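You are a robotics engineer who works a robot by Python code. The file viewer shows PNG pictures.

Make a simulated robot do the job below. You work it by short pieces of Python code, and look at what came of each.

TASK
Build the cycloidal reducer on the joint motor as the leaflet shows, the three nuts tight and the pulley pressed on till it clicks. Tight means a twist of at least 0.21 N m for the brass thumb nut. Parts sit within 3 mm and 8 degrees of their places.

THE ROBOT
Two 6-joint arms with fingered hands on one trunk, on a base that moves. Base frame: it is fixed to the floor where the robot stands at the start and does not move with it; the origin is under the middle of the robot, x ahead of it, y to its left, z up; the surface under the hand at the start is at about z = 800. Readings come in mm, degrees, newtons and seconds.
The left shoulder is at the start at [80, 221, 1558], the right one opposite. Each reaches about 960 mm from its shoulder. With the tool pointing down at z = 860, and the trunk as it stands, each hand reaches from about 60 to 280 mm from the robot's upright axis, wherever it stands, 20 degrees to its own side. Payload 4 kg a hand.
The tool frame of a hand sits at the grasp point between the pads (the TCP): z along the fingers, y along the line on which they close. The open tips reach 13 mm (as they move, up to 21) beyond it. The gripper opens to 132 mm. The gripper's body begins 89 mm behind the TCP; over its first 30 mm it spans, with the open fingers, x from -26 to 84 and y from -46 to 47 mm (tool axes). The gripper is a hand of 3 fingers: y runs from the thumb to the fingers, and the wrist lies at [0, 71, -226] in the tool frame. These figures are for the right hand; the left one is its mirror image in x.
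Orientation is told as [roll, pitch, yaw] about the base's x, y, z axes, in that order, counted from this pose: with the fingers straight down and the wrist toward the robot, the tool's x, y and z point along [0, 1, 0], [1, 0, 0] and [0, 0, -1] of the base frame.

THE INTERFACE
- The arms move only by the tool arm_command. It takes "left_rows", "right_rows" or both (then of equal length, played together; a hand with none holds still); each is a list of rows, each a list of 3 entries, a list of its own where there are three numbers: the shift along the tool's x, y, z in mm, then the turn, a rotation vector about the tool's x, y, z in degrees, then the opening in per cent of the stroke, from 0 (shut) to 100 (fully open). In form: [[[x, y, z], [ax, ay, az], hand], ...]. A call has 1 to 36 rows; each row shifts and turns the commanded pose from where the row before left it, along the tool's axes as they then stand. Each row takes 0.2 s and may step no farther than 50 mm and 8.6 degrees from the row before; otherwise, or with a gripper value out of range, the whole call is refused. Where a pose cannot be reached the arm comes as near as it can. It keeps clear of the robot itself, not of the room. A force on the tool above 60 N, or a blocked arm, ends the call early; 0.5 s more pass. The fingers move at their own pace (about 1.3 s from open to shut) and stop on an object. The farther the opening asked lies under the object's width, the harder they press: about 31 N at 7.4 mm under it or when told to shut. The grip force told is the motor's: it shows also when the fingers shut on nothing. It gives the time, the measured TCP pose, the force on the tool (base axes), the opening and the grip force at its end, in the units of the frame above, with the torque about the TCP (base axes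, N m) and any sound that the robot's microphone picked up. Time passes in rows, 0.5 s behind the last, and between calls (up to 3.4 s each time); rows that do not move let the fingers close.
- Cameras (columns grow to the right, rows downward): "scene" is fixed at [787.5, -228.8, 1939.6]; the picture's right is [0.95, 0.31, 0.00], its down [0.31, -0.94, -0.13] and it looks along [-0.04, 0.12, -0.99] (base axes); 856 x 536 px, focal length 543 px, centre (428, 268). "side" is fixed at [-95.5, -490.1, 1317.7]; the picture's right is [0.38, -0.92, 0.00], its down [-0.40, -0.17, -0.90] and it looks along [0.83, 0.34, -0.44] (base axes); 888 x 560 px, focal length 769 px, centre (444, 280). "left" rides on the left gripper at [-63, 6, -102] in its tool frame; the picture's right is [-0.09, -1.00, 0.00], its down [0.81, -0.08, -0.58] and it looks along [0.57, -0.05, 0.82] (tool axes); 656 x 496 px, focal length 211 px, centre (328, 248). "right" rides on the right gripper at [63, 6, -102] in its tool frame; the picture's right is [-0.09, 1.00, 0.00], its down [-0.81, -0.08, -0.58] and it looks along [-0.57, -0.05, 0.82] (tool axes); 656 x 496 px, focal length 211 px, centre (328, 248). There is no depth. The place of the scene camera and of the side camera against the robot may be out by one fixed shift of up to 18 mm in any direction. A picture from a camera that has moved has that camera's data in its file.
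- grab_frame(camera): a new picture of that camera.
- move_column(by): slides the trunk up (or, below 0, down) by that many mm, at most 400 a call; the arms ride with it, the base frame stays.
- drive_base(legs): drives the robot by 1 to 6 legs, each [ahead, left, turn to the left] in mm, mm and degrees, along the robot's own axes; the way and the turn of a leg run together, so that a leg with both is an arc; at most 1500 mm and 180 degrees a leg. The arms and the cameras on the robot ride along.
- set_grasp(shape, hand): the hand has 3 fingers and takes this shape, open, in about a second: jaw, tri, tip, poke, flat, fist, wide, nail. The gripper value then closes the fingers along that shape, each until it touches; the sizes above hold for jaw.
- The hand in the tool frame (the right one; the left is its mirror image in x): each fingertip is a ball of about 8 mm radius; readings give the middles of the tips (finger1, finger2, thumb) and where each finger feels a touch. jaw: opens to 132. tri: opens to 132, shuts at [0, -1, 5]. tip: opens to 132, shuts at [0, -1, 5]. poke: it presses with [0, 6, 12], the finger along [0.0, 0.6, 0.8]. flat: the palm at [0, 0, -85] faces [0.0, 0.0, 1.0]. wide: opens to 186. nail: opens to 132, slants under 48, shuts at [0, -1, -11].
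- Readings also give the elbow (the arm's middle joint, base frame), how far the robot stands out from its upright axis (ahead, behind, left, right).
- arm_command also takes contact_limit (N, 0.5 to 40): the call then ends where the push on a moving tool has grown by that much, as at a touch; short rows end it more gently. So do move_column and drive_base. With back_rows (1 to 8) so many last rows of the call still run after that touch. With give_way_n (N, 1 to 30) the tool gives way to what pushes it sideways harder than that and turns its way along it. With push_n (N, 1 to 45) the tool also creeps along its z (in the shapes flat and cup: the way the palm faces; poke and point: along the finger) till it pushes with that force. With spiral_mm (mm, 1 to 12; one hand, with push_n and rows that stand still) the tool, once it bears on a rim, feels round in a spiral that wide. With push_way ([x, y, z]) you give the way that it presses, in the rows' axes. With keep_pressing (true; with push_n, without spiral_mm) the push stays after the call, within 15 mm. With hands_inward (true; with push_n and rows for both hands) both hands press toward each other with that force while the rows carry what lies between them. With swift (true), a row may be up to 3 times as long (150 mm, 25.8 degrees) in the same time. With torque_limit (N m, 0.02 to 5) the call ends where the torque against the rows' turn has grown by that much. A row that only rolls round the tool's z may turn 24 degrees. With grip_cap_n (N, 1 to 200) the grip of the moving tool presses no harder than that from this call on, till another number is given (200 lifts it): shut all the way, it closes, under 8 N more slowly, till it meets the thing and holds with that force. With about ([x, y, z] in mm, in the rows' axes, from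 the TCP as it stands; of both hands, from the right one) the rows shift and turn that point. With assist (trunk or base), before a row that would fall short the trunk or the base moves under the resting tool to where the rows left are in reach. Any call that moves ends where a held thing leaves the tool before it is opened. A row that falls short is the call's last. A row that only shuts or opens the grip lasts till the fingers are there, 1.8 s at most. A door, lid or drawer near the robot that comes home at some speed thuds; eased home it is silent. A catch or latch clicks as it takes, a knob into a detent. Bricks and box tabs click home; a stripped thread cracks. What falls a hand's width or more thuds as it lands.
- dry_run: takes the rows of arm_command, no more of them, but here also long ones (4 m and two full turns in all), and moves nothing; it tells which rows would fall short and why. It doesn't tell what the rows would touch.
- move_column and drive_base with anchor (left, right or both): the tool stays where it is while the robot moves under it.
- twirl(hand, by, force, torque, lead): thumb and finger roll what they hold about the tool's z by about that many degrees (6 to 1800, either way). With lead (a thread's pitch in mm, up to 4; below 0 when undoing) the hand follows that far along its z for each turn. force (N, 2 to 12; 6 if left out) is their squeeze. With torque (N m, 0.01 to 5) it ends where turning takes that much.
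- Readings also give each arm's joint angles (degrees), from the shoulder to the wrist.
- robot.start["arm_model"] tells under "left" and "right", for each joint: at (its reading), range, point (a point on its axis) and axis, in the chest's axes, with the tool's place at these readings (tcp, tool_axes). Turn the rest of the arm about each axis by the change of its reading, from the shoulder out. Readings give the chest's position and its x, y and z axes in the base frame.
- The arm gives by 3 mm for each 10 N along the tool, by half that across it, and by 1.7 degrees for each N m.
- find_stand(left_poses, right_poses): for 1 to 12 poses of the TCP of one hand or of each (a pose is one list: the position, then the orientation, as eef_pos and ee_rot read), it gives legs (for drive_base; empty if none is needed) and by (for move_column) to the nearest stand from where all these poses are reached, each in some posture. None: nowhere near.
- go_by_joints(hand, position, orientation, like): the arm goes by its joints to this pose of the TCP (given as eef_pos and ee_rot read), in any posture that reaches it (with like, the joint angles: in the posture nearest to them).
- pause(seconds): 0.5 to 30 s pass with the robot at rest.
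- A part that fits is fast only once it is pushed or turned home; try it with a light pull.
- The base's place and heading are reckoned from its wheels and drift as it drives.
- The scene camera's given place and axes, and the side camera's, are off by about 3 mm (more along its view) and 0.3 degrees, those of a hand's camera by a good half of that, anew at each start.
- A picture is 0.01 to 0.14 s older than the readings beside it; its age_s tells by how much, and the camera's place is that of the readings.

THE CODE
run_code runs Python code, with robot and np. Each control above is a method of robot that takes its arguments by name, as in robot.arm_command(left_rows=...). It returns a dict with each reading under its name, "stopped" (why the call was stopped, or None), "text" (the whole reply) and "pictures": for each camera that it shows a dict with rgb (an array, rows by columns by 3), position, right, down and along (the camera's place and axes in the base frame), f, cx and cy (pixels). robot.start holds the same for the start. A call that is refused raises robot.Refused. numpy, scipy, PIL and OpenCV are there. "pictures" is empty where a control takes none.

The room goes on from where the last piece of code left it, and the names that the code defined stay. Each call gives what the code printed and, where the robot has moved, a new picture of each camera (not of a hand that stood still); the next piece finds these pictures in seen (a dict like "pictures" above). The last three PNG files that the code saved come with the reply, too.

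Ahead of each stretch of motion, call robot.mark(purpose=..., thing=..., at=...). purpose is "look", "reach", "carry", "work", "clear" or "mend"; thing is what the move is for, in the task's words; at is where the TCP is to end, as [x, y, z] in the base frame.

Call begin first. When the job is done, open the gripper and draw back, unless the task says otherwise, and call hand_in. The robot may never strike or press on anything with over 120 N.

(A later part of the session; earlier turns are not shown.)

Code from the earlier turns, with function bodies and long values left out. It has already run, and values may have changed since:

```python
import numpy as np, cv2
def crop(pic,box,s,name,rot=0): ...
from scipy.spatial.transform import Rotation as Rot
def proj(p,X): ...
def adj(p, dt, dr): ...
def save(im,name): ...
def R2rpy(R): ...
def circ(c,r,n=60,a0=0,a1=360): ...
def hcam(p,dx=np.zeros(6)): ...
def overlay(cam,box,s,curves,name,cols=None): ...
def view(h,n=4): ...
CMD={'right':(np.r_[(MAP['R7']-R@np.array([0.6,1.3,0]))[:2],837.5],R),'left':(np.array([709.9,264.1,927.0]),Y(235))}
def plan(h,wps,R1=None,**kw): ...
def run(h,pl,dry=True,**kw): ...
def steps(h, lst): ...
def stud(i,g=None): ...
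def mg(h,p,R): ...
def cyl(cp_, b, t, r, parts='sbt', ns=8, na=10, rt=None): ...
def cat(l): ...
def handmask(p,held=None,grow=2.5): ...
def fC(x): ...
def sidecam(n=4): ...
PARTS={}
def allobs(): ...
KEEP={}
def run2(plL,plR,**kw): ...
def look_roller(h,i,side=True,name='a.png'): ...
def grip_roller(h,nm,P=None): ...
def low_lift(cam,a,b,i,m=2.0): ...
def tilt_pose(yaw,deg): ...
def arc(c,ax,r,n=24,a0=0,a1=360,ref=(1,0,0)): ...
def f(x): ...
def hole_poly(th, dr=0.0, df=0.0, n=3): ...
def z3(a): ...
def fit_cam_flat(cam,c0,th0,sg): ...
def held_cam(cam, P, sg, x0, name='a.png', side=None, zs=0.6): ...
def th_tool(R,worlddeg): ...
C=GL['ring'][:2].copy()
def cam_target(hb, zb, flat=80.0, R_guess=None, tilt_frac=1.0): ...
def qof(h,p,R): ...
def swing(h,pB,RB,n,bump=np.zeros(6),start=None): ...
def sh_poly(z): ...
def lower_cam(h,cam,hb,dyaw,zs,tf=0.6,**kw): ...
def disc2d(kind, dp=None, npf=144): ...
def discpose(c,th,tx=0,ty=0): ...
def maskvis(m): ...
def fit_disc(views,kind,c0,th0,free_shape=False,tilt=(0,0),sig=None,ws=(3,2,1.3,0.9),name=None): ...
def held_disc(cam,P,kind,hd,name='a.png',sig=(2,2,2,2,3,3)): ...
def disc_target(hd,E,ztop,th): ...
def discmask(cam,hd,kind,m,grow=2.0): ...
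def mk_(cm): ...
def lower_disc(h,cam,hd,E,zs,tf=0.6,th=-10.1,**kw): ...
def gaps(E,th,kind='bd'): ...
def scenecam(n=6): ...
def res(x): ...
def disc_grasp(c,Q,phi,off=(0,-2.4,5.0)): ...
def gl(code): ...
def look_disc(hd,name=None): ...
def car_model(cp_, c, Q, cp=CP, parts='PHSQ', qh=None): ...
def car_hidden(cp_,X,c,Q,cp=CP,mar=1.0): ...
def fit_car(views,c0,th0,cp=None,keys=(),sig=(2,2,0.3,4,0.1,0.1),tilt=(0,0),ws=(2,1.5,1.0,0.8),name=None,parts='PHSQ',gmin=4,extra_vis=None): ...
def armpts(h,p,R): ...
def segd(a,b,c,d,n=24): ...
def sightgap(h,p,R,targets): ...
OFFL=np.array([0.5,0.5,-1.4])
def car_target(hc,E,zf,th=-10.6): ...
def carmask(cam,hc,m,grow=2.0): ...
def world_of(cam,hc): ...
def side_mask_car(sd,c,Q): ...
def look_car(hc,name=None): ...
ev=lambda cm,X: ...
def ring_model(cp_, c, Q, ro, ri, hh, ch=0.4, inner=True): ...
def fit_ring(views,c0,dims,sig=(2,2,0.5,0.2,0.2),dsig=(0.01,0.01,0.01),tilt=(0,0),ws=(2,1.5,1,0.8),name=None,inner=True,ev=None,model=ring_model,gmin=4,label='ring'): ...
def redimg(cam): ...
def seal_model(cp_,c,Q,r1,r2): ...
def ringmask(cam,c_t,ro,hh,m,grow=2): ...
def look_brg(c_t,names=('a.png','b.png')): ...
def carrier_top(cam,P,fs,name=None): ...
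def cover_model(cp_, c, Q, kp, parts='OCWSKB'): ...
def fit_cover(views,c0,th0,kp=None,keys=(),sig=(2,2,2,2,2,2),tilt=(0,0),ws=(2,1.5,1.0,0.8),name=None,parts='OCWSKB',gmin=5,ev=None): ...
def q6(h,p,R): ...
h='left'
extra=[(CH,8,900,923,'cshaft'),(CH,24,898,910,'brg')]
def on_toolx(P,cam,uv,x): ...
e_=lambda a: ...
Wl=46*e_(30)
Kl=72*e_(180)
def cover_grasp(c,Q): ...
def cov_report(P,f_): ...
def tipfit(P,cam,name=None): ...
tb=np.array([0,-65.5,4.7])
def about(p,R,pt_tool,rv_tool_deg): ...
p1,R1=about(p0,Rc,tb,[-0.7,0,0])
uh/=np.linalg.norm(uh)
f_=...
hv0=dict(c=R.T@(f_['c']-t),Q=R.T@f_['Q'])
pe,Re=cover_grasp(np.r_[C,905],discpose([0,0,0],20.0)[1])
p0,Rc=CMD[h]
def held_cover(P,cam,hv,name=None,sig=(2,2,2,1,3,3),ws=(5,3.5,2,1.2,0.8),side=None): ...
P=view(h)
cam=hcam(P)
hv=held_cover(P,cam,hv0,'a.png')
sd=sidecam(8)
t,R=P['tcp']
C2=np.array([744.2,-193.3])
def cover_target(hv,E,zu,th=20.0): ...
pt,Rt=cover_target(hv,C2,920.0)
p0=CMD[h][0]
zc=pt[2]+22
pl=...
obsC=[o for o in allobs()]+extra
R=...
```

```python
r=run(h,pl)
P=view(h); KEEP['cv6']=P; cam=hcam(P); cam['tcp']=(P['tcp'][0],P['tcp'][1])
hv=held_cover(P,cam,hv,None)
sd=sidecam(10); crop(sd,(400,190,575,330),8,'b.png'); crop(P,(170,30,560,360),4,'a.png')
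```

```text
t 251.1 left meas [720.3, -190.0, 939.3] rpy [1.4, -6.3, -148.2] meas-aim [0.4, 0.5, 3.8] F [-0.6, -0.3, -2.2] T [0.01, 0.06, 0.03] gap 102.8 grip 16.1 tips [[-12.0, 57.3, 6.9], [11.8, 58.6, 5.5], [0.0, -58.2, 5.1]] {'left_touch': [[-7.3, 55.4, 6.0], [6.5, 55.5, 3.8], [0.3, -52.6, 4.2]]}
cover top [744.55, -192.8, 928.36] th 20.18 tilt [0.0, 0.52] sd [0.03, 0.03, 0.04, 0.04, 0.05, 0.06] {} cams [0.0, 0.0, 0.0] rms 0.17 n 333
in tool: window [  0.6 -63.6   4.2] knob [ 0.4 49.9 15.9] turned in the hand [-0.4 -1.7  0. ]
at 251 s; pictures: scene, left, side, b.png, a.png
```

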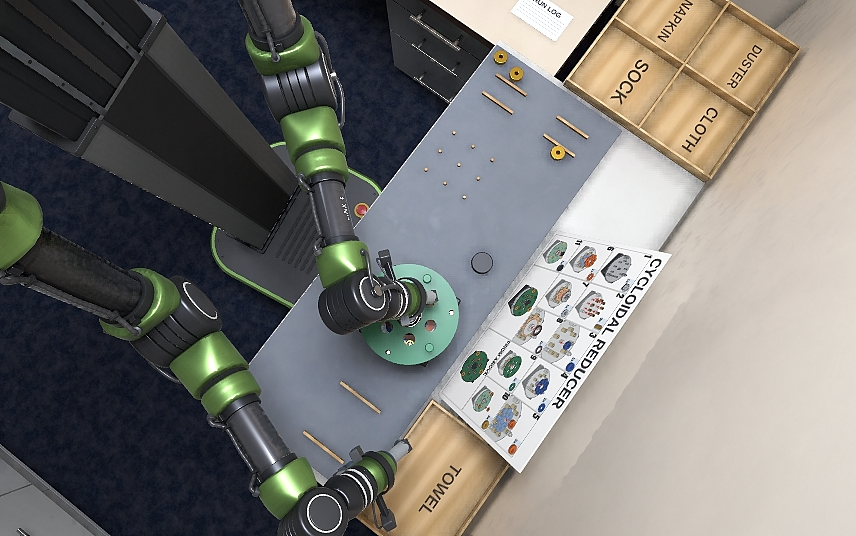

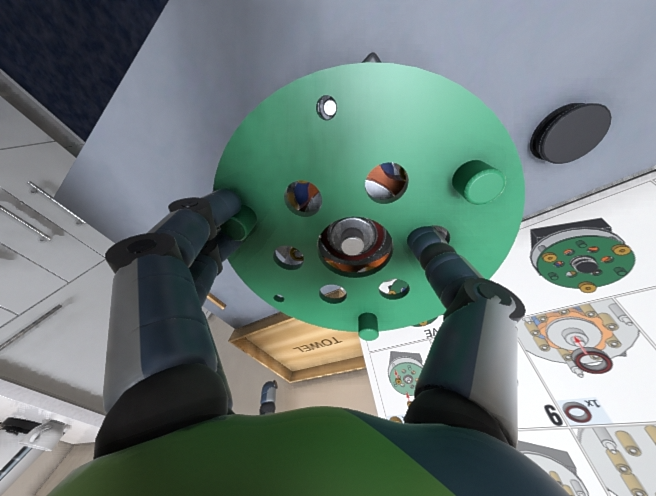

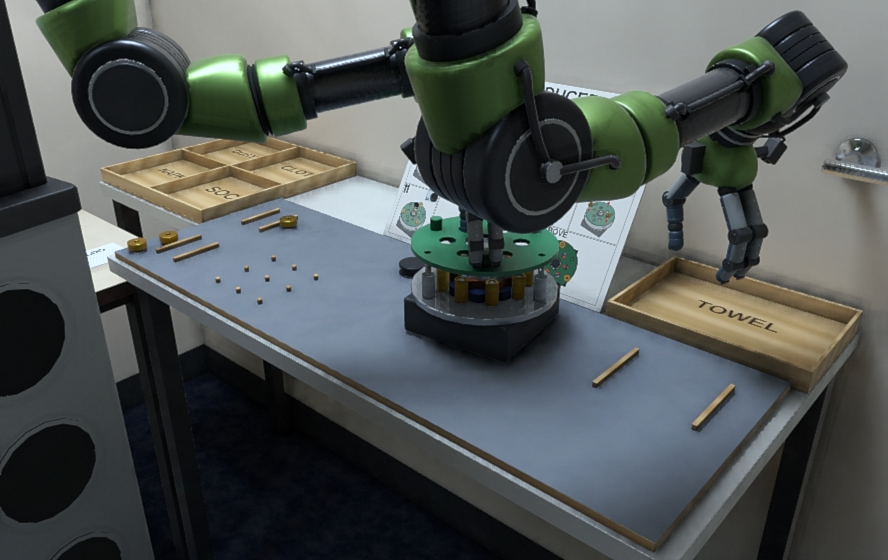

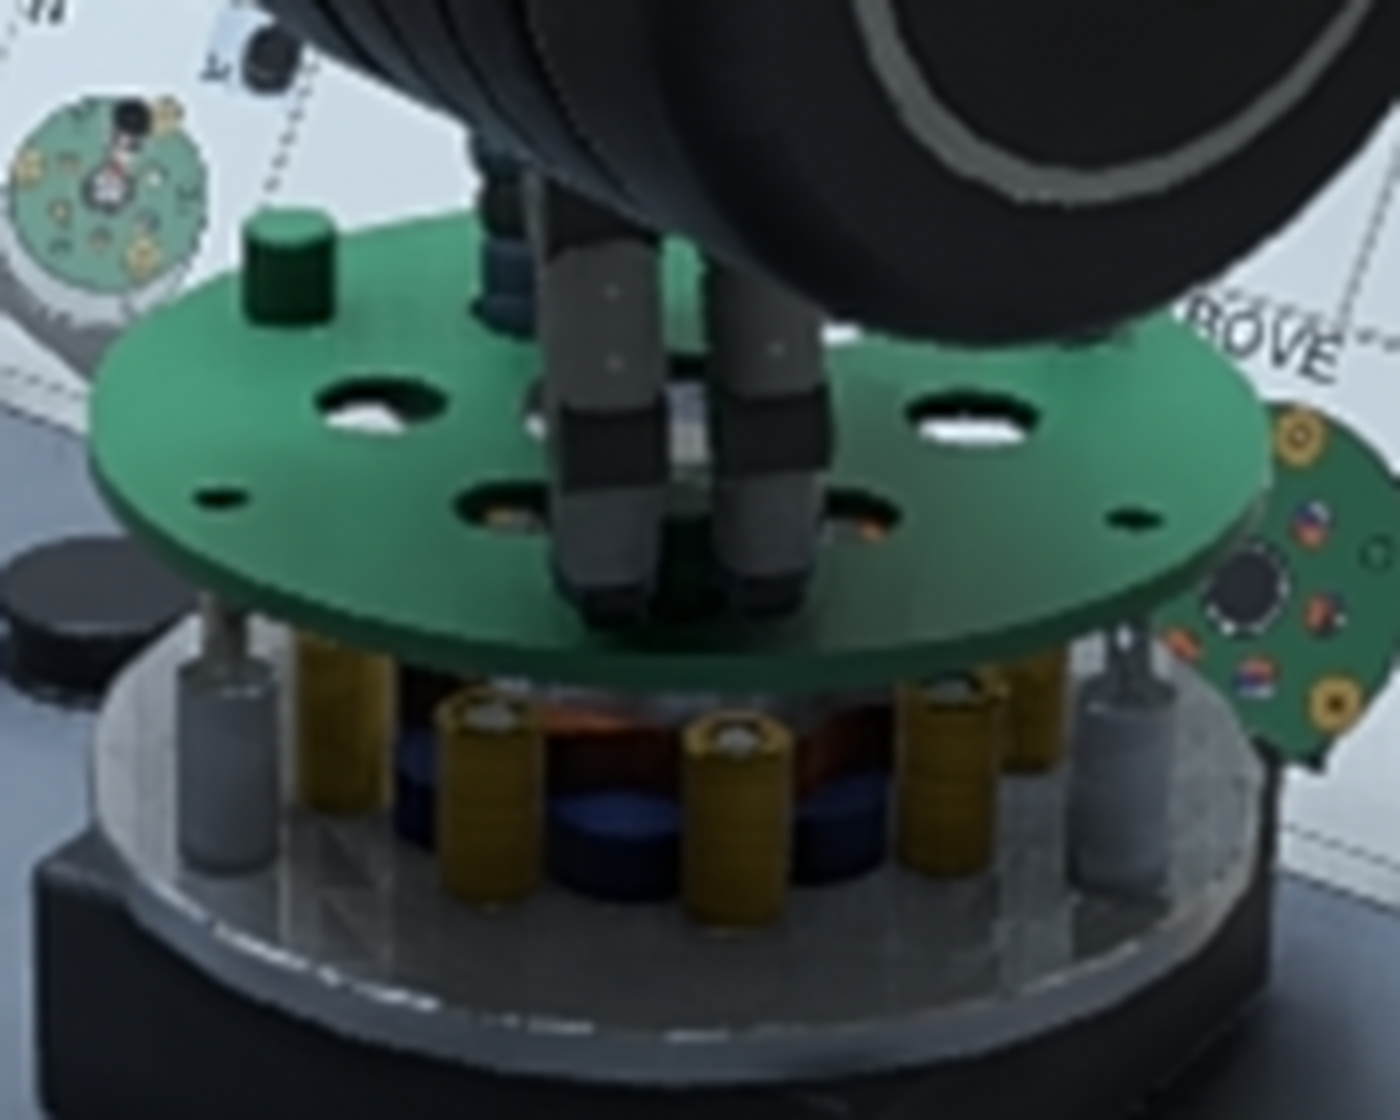

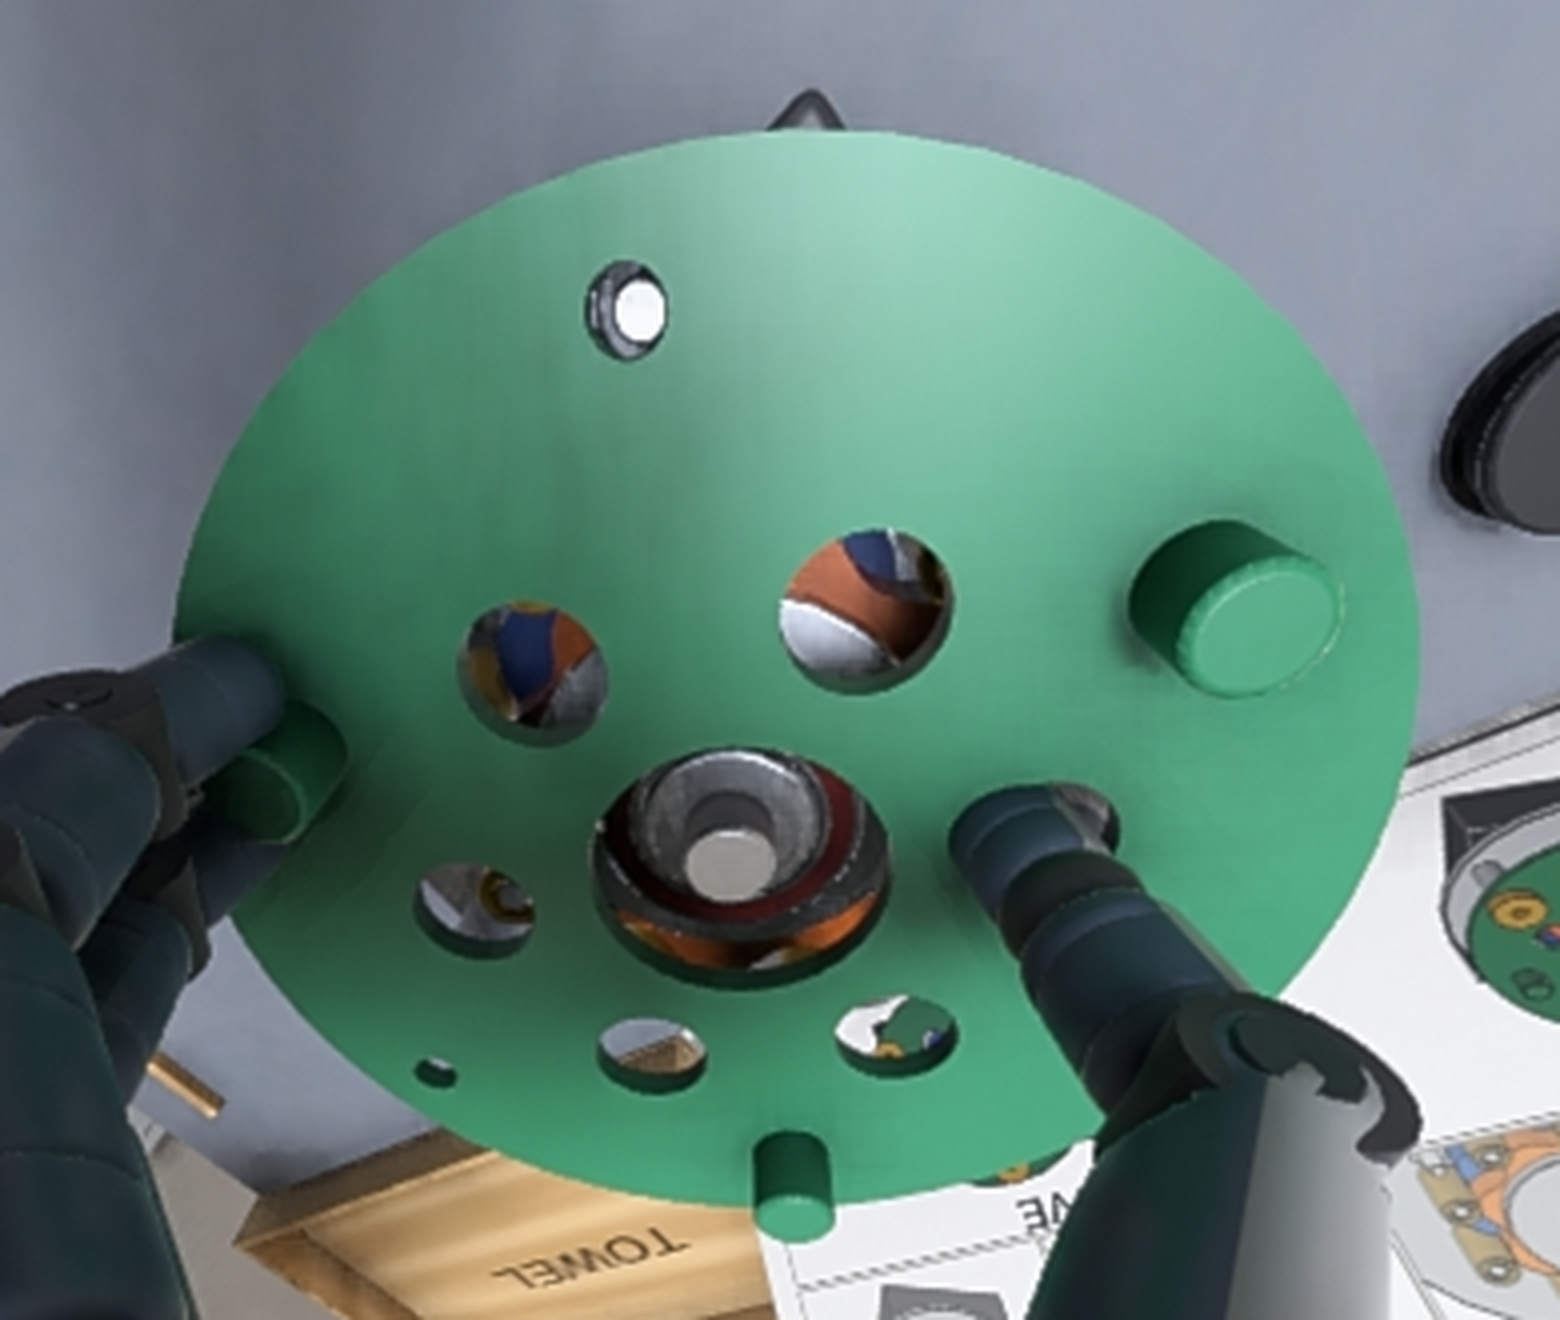

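```python
def greenmask(cm,n=7):
    a=cm['rgb'].astype(int); g=((a[...,1]-a[...,0])>22)&((a[...,1]-a[...,2])>6)
    return (1-cv2.dilate(g.astype(np.uint8),np.ones((n,n),np.uint8))).astype(np.uint8)
# stud tops in the fixed cameras' own frame
def stud_model(cp_,c,Q,r1,r2): return cat([cyl(cp_,c-[0,0,13.6],c-[0,0,0.6],r1,'st',5,8),cyl(cp_,c-[0,0,45],c-[0,0,14],r2,'s',10,8)])
def look_cover(hv,name=None):
    P=view(h); cam=hcam(P); cam['tcp']=P['tcp']; hv=held_cover(P,cam,hv,None,ws=(2,1.2,0.8))
    f=hv['w']; sd=sidecam(8); sc=scenecam(8)
    ms=greenmask(sd,5); ms[:236,452:]=1; ms[:270,463:507]=1; ms[:,556:]=1
    mc=greenmask(sc,5); mc[:318,:440]=1; mc[:330,:428]=1
    g=fit_cover([(sd,ms,0.05),(sc,mc,0.1)],f['c']+OFFL,f['th'],tilt=f['tl'],sig=(1.5,1.5,1.5,0.3,0.25,0.25),ws=(2,1.3,0.9,0.8),parts='OCWSK',name=name)
    # put the hand camera where the fixed cameras say the cover is
    cam2=adj(cam,g['c']-f['c'],np.zeros(3)); cam2['tcp']=(cam['tcp'][0]+g['c']-f['c'],cam['tcp'][1])
    s0=fit_ring([(cam2,None,0.001)],np.r_[stud(0)[:2],912.6],(3.0,),sig=(2,2,0.01,0.01,0.01),dsig=(0.4,),ws=(2,1.5,1.0),model=lambda cp_,c,Q,r1:arc(c,(0,0,1),r1,20),label='stud0 by hand camera')
    for k,i in ((0,1),(1,0),(2,2)):
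        hb=g['c']+g['Q']@(79*e_(120*k)+[0,0,-5]); print('hole',k,np.round(hb,2),'minus stud',np.round(hb[:2]-stud(i)[:2],2), ('seen: %s'%np.round((f['c']+f['Q']@(79*e_(120)+[0,0,-5])+g['c']-f['c'])[:2]-s0['c'][:2],2)) if k==1 else '')
    return P,cam2,hv,g,sd,sc
P,cam2,hv,g_,sd,sc=look_cover(hv,'a.png')
print([np.round(stud(i),2) for i in range(3)])
ims=[]
for i in (1,2):
    u,v=proj(sc,np.r_[stud(i)[:2],912.6]).astype(int); ims.append(overlay(sc,(u-8,v-8,u+8,v+8),35,[circ(np.r_[stud(i)[:2],912.6],3.2,24)],None))
u,v=proj(cam2,np.r_[stud(0)[:2],912.6]).astype(int); ims.append(overlay(cam2,(u-20,v-20,u+20,v+20),14,[circ(np.r_[stud(0)[:2],912.6],3.0,24)],None))
save(np.hstack(ims),'b.png')
```

```text
cover top [744.54, -192.8, 928.36] th 20.17 tilt [-0.0, 0.52] sd [0.03, 0.03, 0.04, 0.04, 0.05, 0.06] {} cams [0.0, -0.0, 0.0] rms 0.17 n 331
in tool: window [  0.6 -63.6   4.2] knob [ 0.4 49.9 15.9] turned in the hand [-0.4 -1.7  0. ]
cover top [743.87, -192.47, 927.24] th 20.07 tilt [0.04, 0.53] sd [0.15, 0.09, 0.12, 0.11, 0.06, 0.09] {} cams [0.0, -0.0, 0.0, -0.0, 0.0, -0.0] rms 0.16 n 345
stud0 by hand camera top [683.53, -142.13, 912.6] tilt [0.0, 0.0] sd [0.07, 0.07, 0.01, 0.01, 0.01] dims [3.12] cams [0.0, -0.0, -0.0] rms 0.09 n 20
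hole 0 [ 818.  -165.4  921.6] minus stud [-0.6  0.8] 
hole 1 [ 683.2 -141.8  922.8] minus stud [-0.7  0.4] seen: [-0.4  0.2]
hole 2 [ 730.2 -270.3  922.3] minus stud [-0.3  0.5] 
[array([ 684. , -142.2,  899. ]), array([ 818.7, -166.1,  899. ]), array([ 730.5, -270.8,  899. ])]
at 251 s; pictures: a.png, b.png
```

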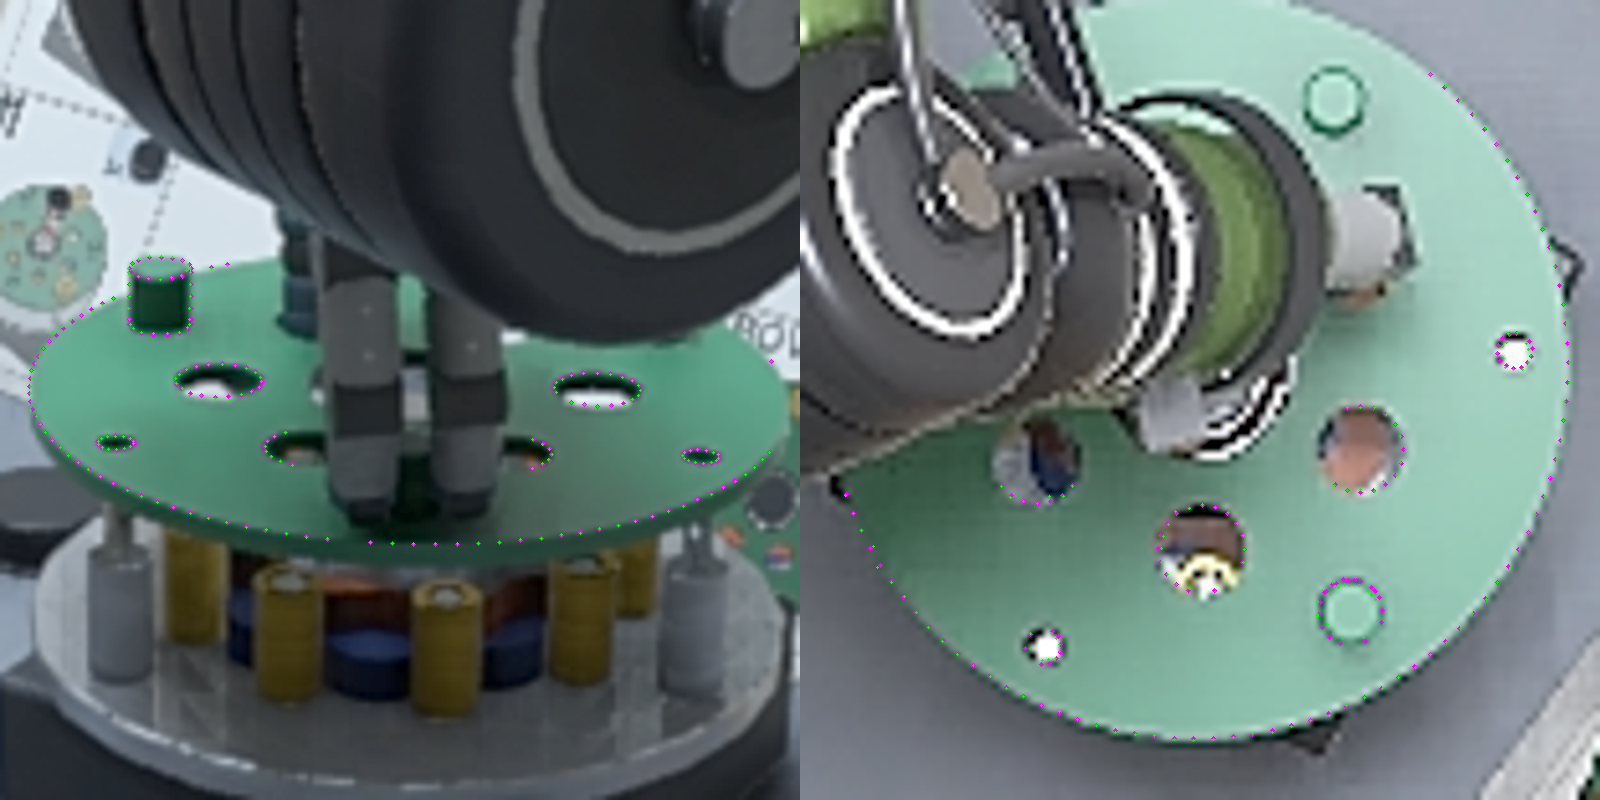

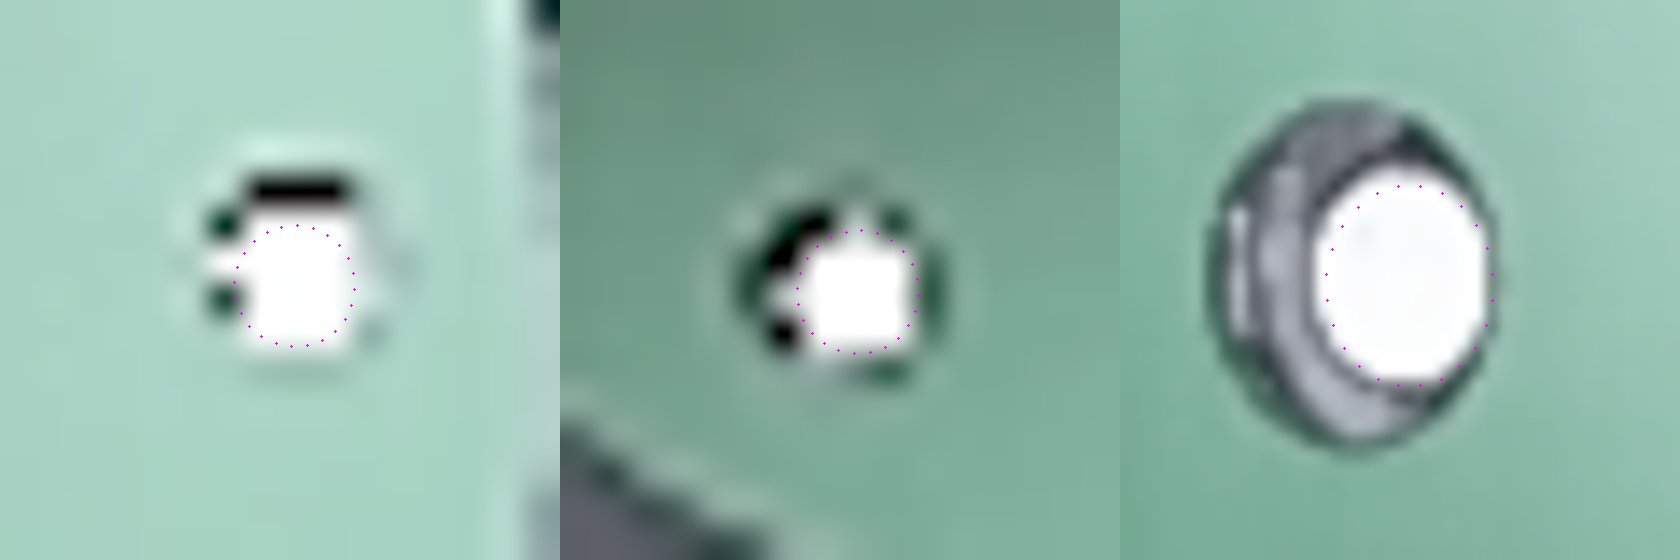

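```python
np.set_printoptions(precision=3,suppress=True)
print(CMD['left'])
```

```text
(array([ 719.84 , -190.51 ,  935.537]), array([[ 0.525, -0.848, -0.076],
       [-0.851, -0.52 , -0.077],
       [ 0.026,  0.106, -0.994]]))
at 251 s; pictures: none, as the robot has not moved
```

```python
P,cam2,hv,g_,sd,sc=look_cover(hv,'cov.png')
save(P['rgb'],'hand.png')
crop(sd,(330,150,630,350),4,'side.png')
```

```text
cover top [744.55, -192.8, 928.35] th 20.18 tilt [-0.0, 0.53] sd [0.03, 0.03, 0.04, 0.04, 0.05, 0.06] {} cams [-0.0, 0.0, 0.0] rms 0.17 n 333
in tool: window [  0.57 -63.66   4.23] knob [ 0.37 49.92 15.94] turned in the hand [-0.45 -1.72  0.04]
cover top [743.87, -192.47, 927.24] th 20.06 tilt [0.04, 0.53] sd [0.15, 0.09, 0.12, 0.11, 0.06, 0.09] {} cams [0.0, -0.0, 0.0, -0.0, 0.0, -0.0] rms 0.16 n 345
stud0 by hand camera top [683.51, -142.13, 912.6] tilt [0.0, 0.0] sd [0.07, 0.07, 0.01, 0.01, 0.01] dims [3.12] cams [0.0, -0.0, -0.0] rms 0.09 n 20
hole 0 [ 818.03 -165.37  921.57] minus stud [-0.65  0.77] 
hole 1 [ 683.25 -141.76  922.83] minus stud [-0.71  0.39] seen: [-0.36  0.25]
hole 2 [ 730.19 -270.29  922.32] minus stud [-0.35  0.52]
at 251 s; pictures: cov.png, hand.png, side.png
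```

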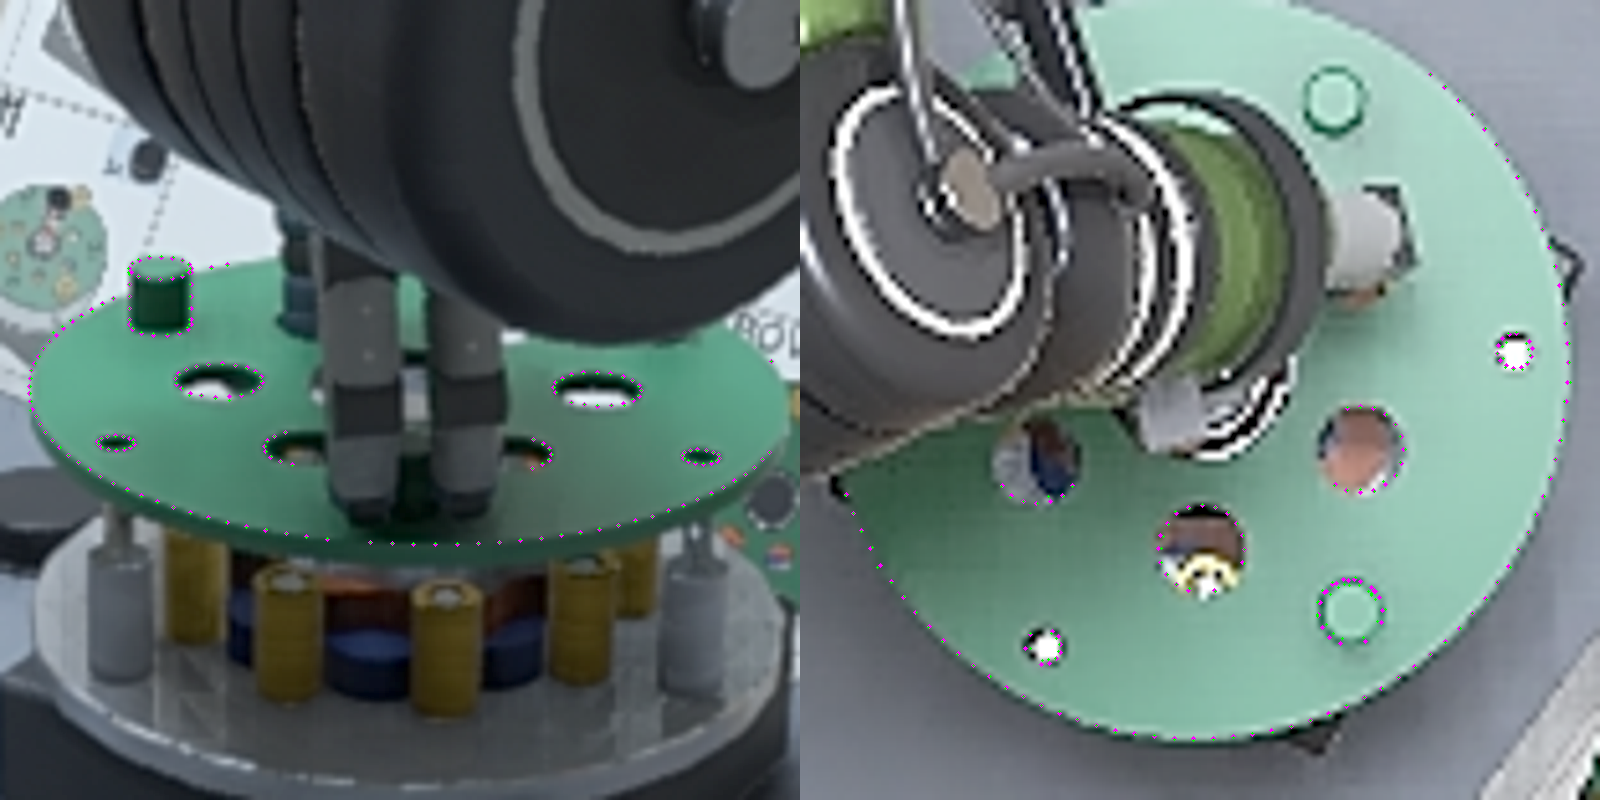

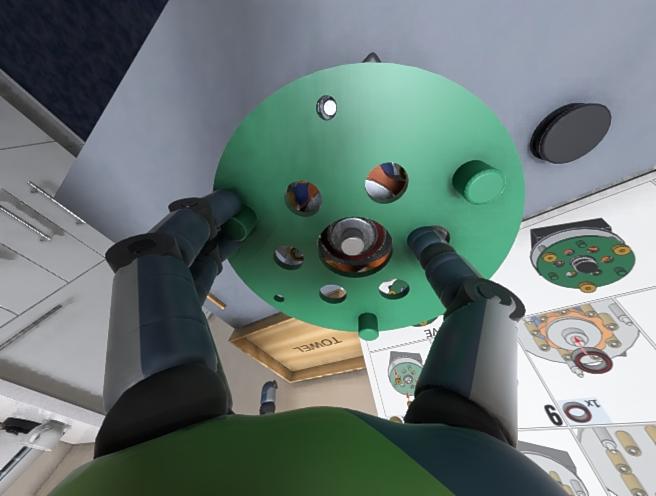

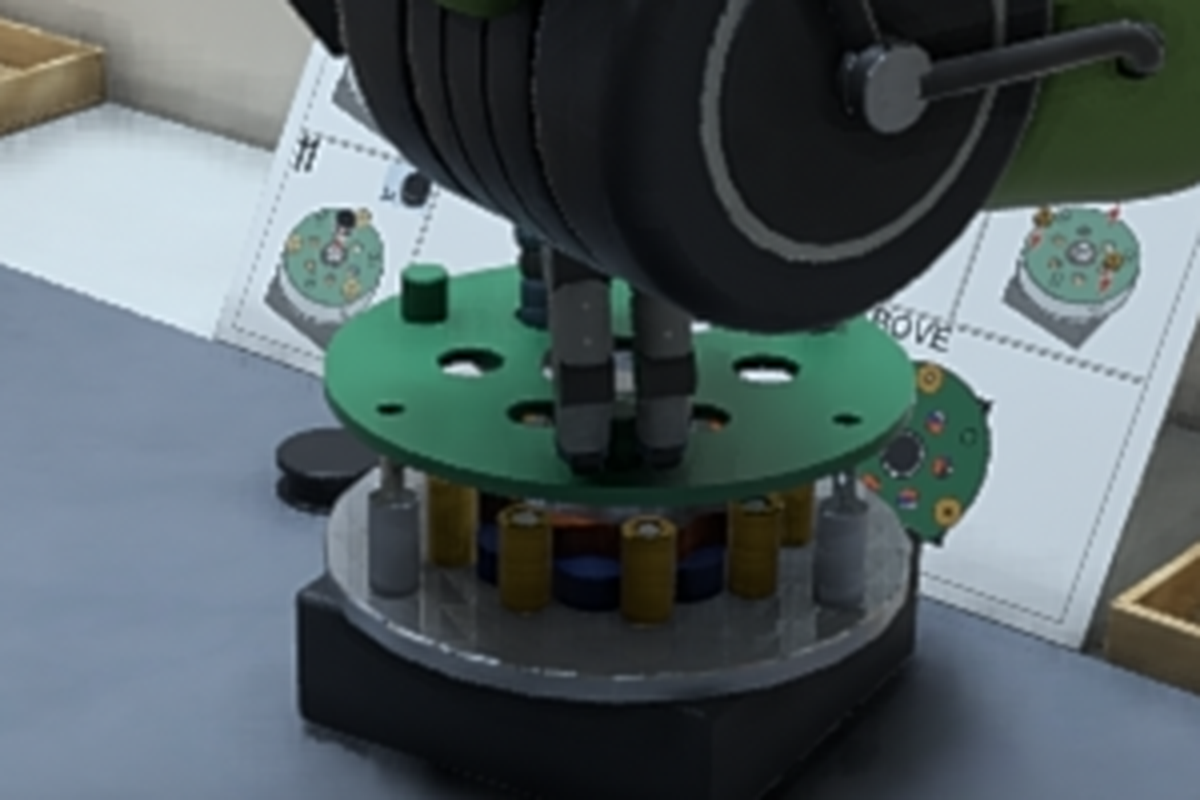

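```python
h='left'
p0,R0_=CMD[h]
cw=g_['c']; 
dR=Rot.from_rotvec(np.radians([-0.04,-0.5,-0.05])).as_matrix()
cc=p0+R0_@hv['c']
R1=dR@R0_
tgt=cc+np.array([0.3,-0.6,-8.0])
p1=tgt-R1@hv['c']
print(p0,p1,R2rpy(R1))
robot.mark(purpose='carry',thing='green cover',at=[float(v) for v in p1])
pl=steps(h,[(p0+(p1-p0)*np.array([0.6,0.6,0.45]),R1,0),(p1,R1,0)])
r=run(h,pl,contact_limit=4)
P,cam2,hv,g_,sd,sc=look_cover(hv,'cov.png')
save(P['rgb'],'hand.png')
crop(sd,(330,150,630,350),4,'side.png')
```

```text
[ 719.84  -190.51   935.537] [ 720.049 -191.081  927.322] [   1.788   -5.651 -148.562]
t 252.0 left meas [720.7, -189.9, 929.8] rpy [1.8, -5.9, -148.3] meas-aim [0.6, 1.2, 2.5] F [0.1, -0.9, -1.9] T [0.02, 0.02, 0.0] gap 102.8 grip 15.1 tips [[-12.0, 57.3, 6.9], [11.8, 58.6, 5.5], [0.0, -58.2, 5.1]] {'left_touch': [[-7.8, 55.5, 6.1], [6.4, 55.9, 4.7], [0.3, -52.0, 4.7]]}
cover top [745.12, -192.72, 919.07] th 20.12 tilt [-0.19, -0.01] sd [0.03, 0.03, 0.04, 0.04, 0.05, 0.06] {} cams [-0.0, -0.0, 0.0] rms 0.17 n 337
in tool: window [  0.59 -63.74   4.3 ] knob [ 0.26 49.85 15.9 ] turned in the hand [-0.5  -1.69  0.11]
cover top [745.06, -192.32, 918.73] th 20.23 tilt [-0.16, 0.05] sd [0.14, 0.09, 0.11, 0.1, 0.06, 0.08] {} cams [0.0, -0.0, -0.0, 0.0, 0.0, -0.0] rms 0.14 n 364
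stud0 by hand camera top [683.81, -142.03, 912.6] tilt [0.0, 0.0] sd [0.06, 0.06, 0.01, 0.01, 0.01] dims [3.13] cams [0.0, -0.0, -0.0] rms 0.11 n 20
hole 0 [ 819.18 -165.02  913.6 ] minus stud [0.51 1.12] 
hole 1 [ 684.33 -141.8   913.64] minus stud [0.37 0.35] seen: [0.63 0.35]
hole 2 [ 731.65 -270.19  913.96] minus stud [1.1  0.62]
at 252 s; pictures: scene, left, side, cov.png, hand.png, side.png
```

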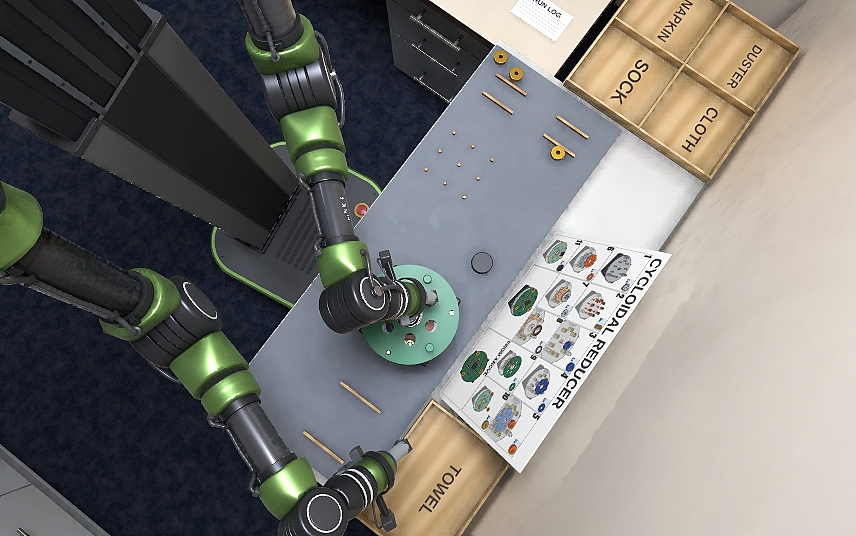

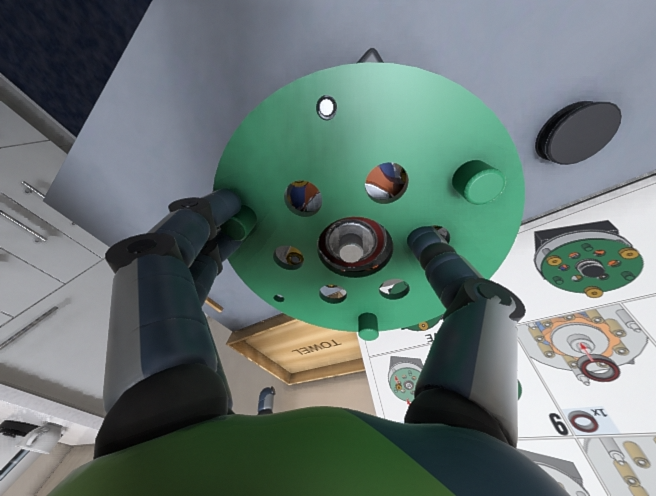

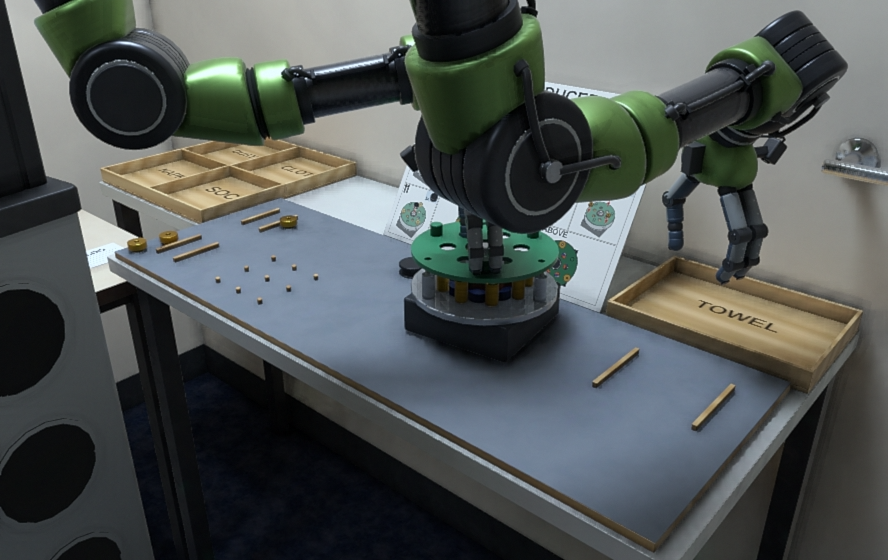

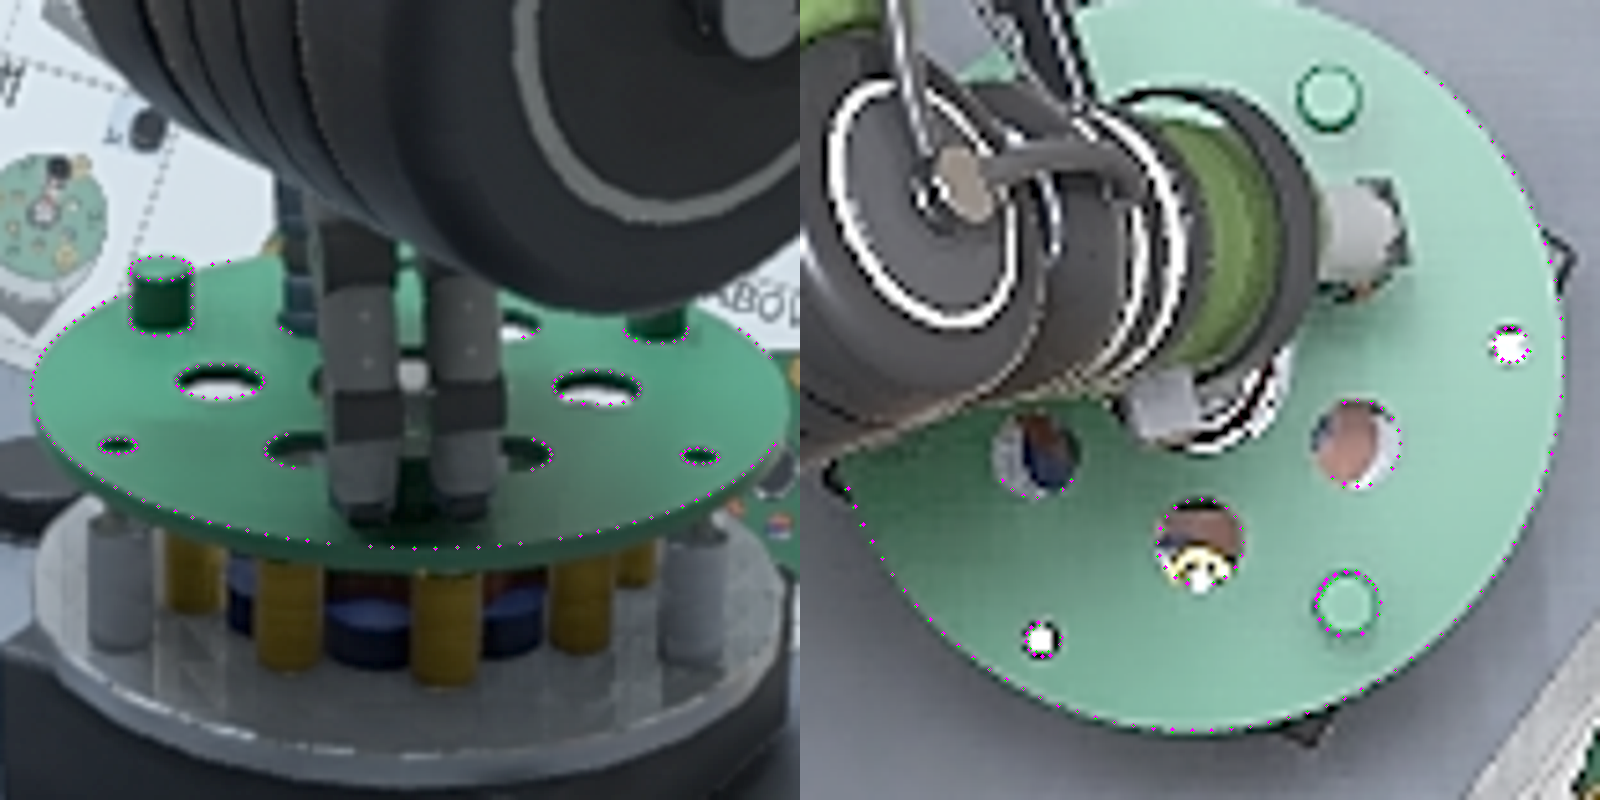

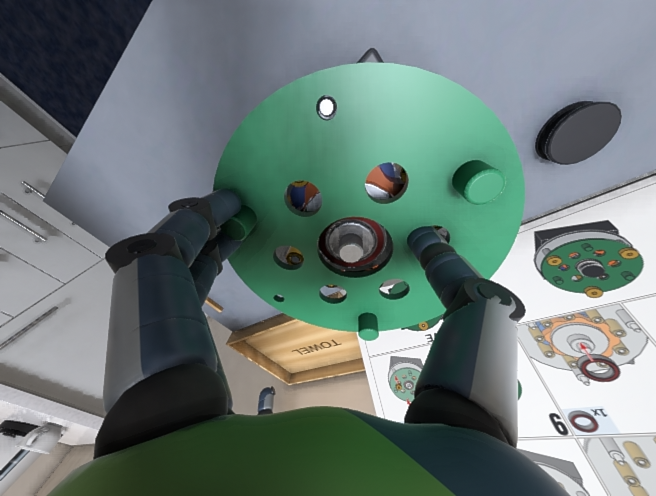

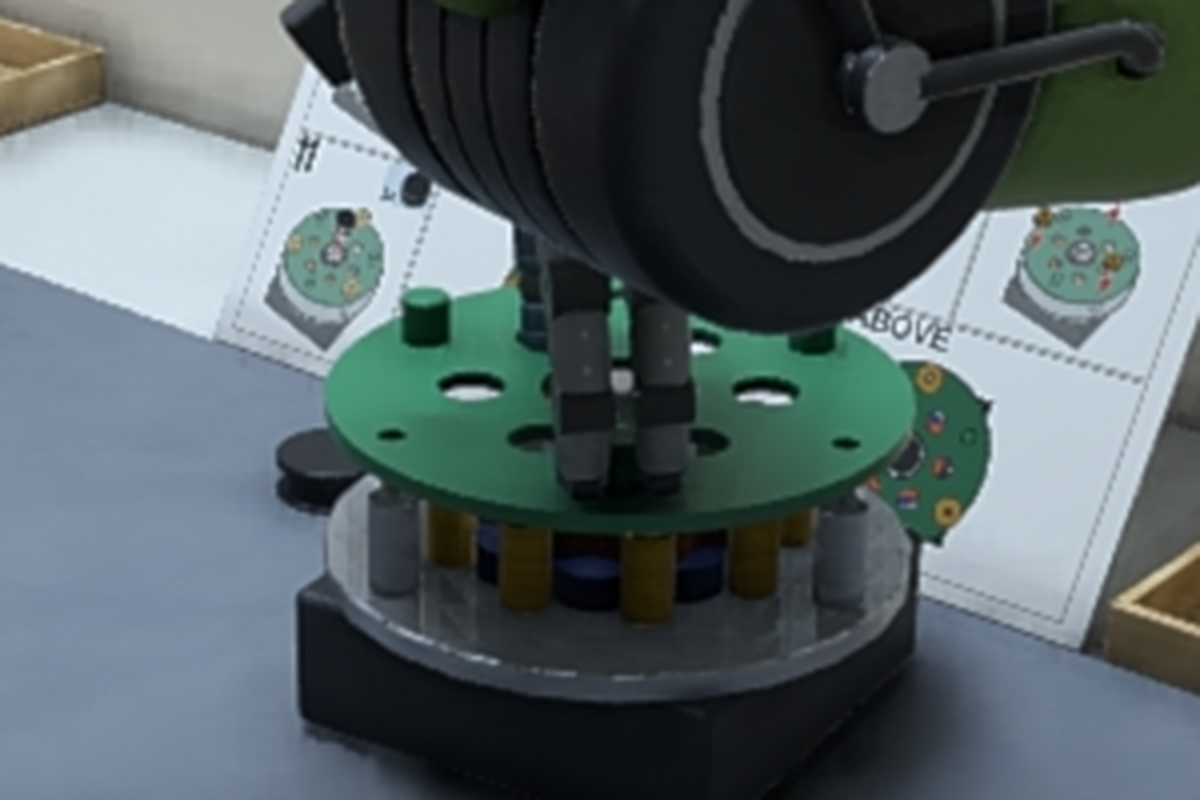

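```python
p0,R1=CMD[h]
d=np.array([-0.8,-1.0,0])
lst=[(p0+d*1.0+[0,0,-0.5],R1,0)]+[(p0+d+[0,0,-z],R1,0) for z in (2,3.5,5,6.5,8)]
robot.mark(purpose='carry',thing='green cover',at=[float(v) for v in lst[-1][0]])
r=run(h,steps(h,lst),contact_limit=4)
P,cam2,hv,g_,sd,sc=look_cover(hv,'cov.png')
crop(P,(200,40,540,350),3.5,'hand.png')
crop(sd,(330,150,630,350),4,'side.png')
```

```text
t 253.6 left meas [719.1, -191.0, 922.1] rpy [1.7, -6.0, -148.3] meas-aim [-0.1, 1.0, 2.8] F [0.5, 3.0, -1.5] T [0.03, 0.05, -0.05] gap 102.7 grip 15.6 tips [[-12.0, 57.3, 6.9], [11.8, 58.6, 5.5], [0.0, -58.2, 5.1]] {'left_touch': [[-7.1, 55.4, 5.8], [7.1, 56.1, 4.7], [0.1, -51.5, 5.0]]}
cover top [743.47, -193.68, 911.04] th 19.97 tilt [0.35, 0.49] sd [0.03, 0.03, 0.05, 0.04, 0.05, 0.06] {} cams [0.0, -0.0, 0.0] rms 0.17 n 333
in tool: window [  0.51 -63.84   4.51] knob [-0.05 49.77 15.92] turned in the hand [-0.59 -2.3   0.16]
cover top [744.26, -193.88, 910.32] th 20.28 tilt [0.37, 0.52] sd [0.15, 0.09, 0.11, 0.1, 0.06, 0.07] {} cams [0.0, -0.0, -0.0, -0.0, 0.0, -0.0] rms 0.14 n 381
stud0 by hand camera top [683.77, -142.17, 912.6] tilt [0.0, 0.0] sd [0.06, 0.06, 0.01, 0.01, 0.01] dims [3.09] cams [0.0, 0.0, -0.0] rms 0.08 n 20
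hole 0 [ 818.32 -166.46  904.83] minus stud [-0.36 -0.32] 
hole 1 [ 683.45 -143.37  906.21] minus stud [-0.51 -1.22] seen: [-0.04 -0.87]
hole 2 [ 730.88 -271.72  904.94] minus stud [ 0.34 -0.91]
at 254 s; pictures: scene, left, side, cov.png, hand.png, side.png
```

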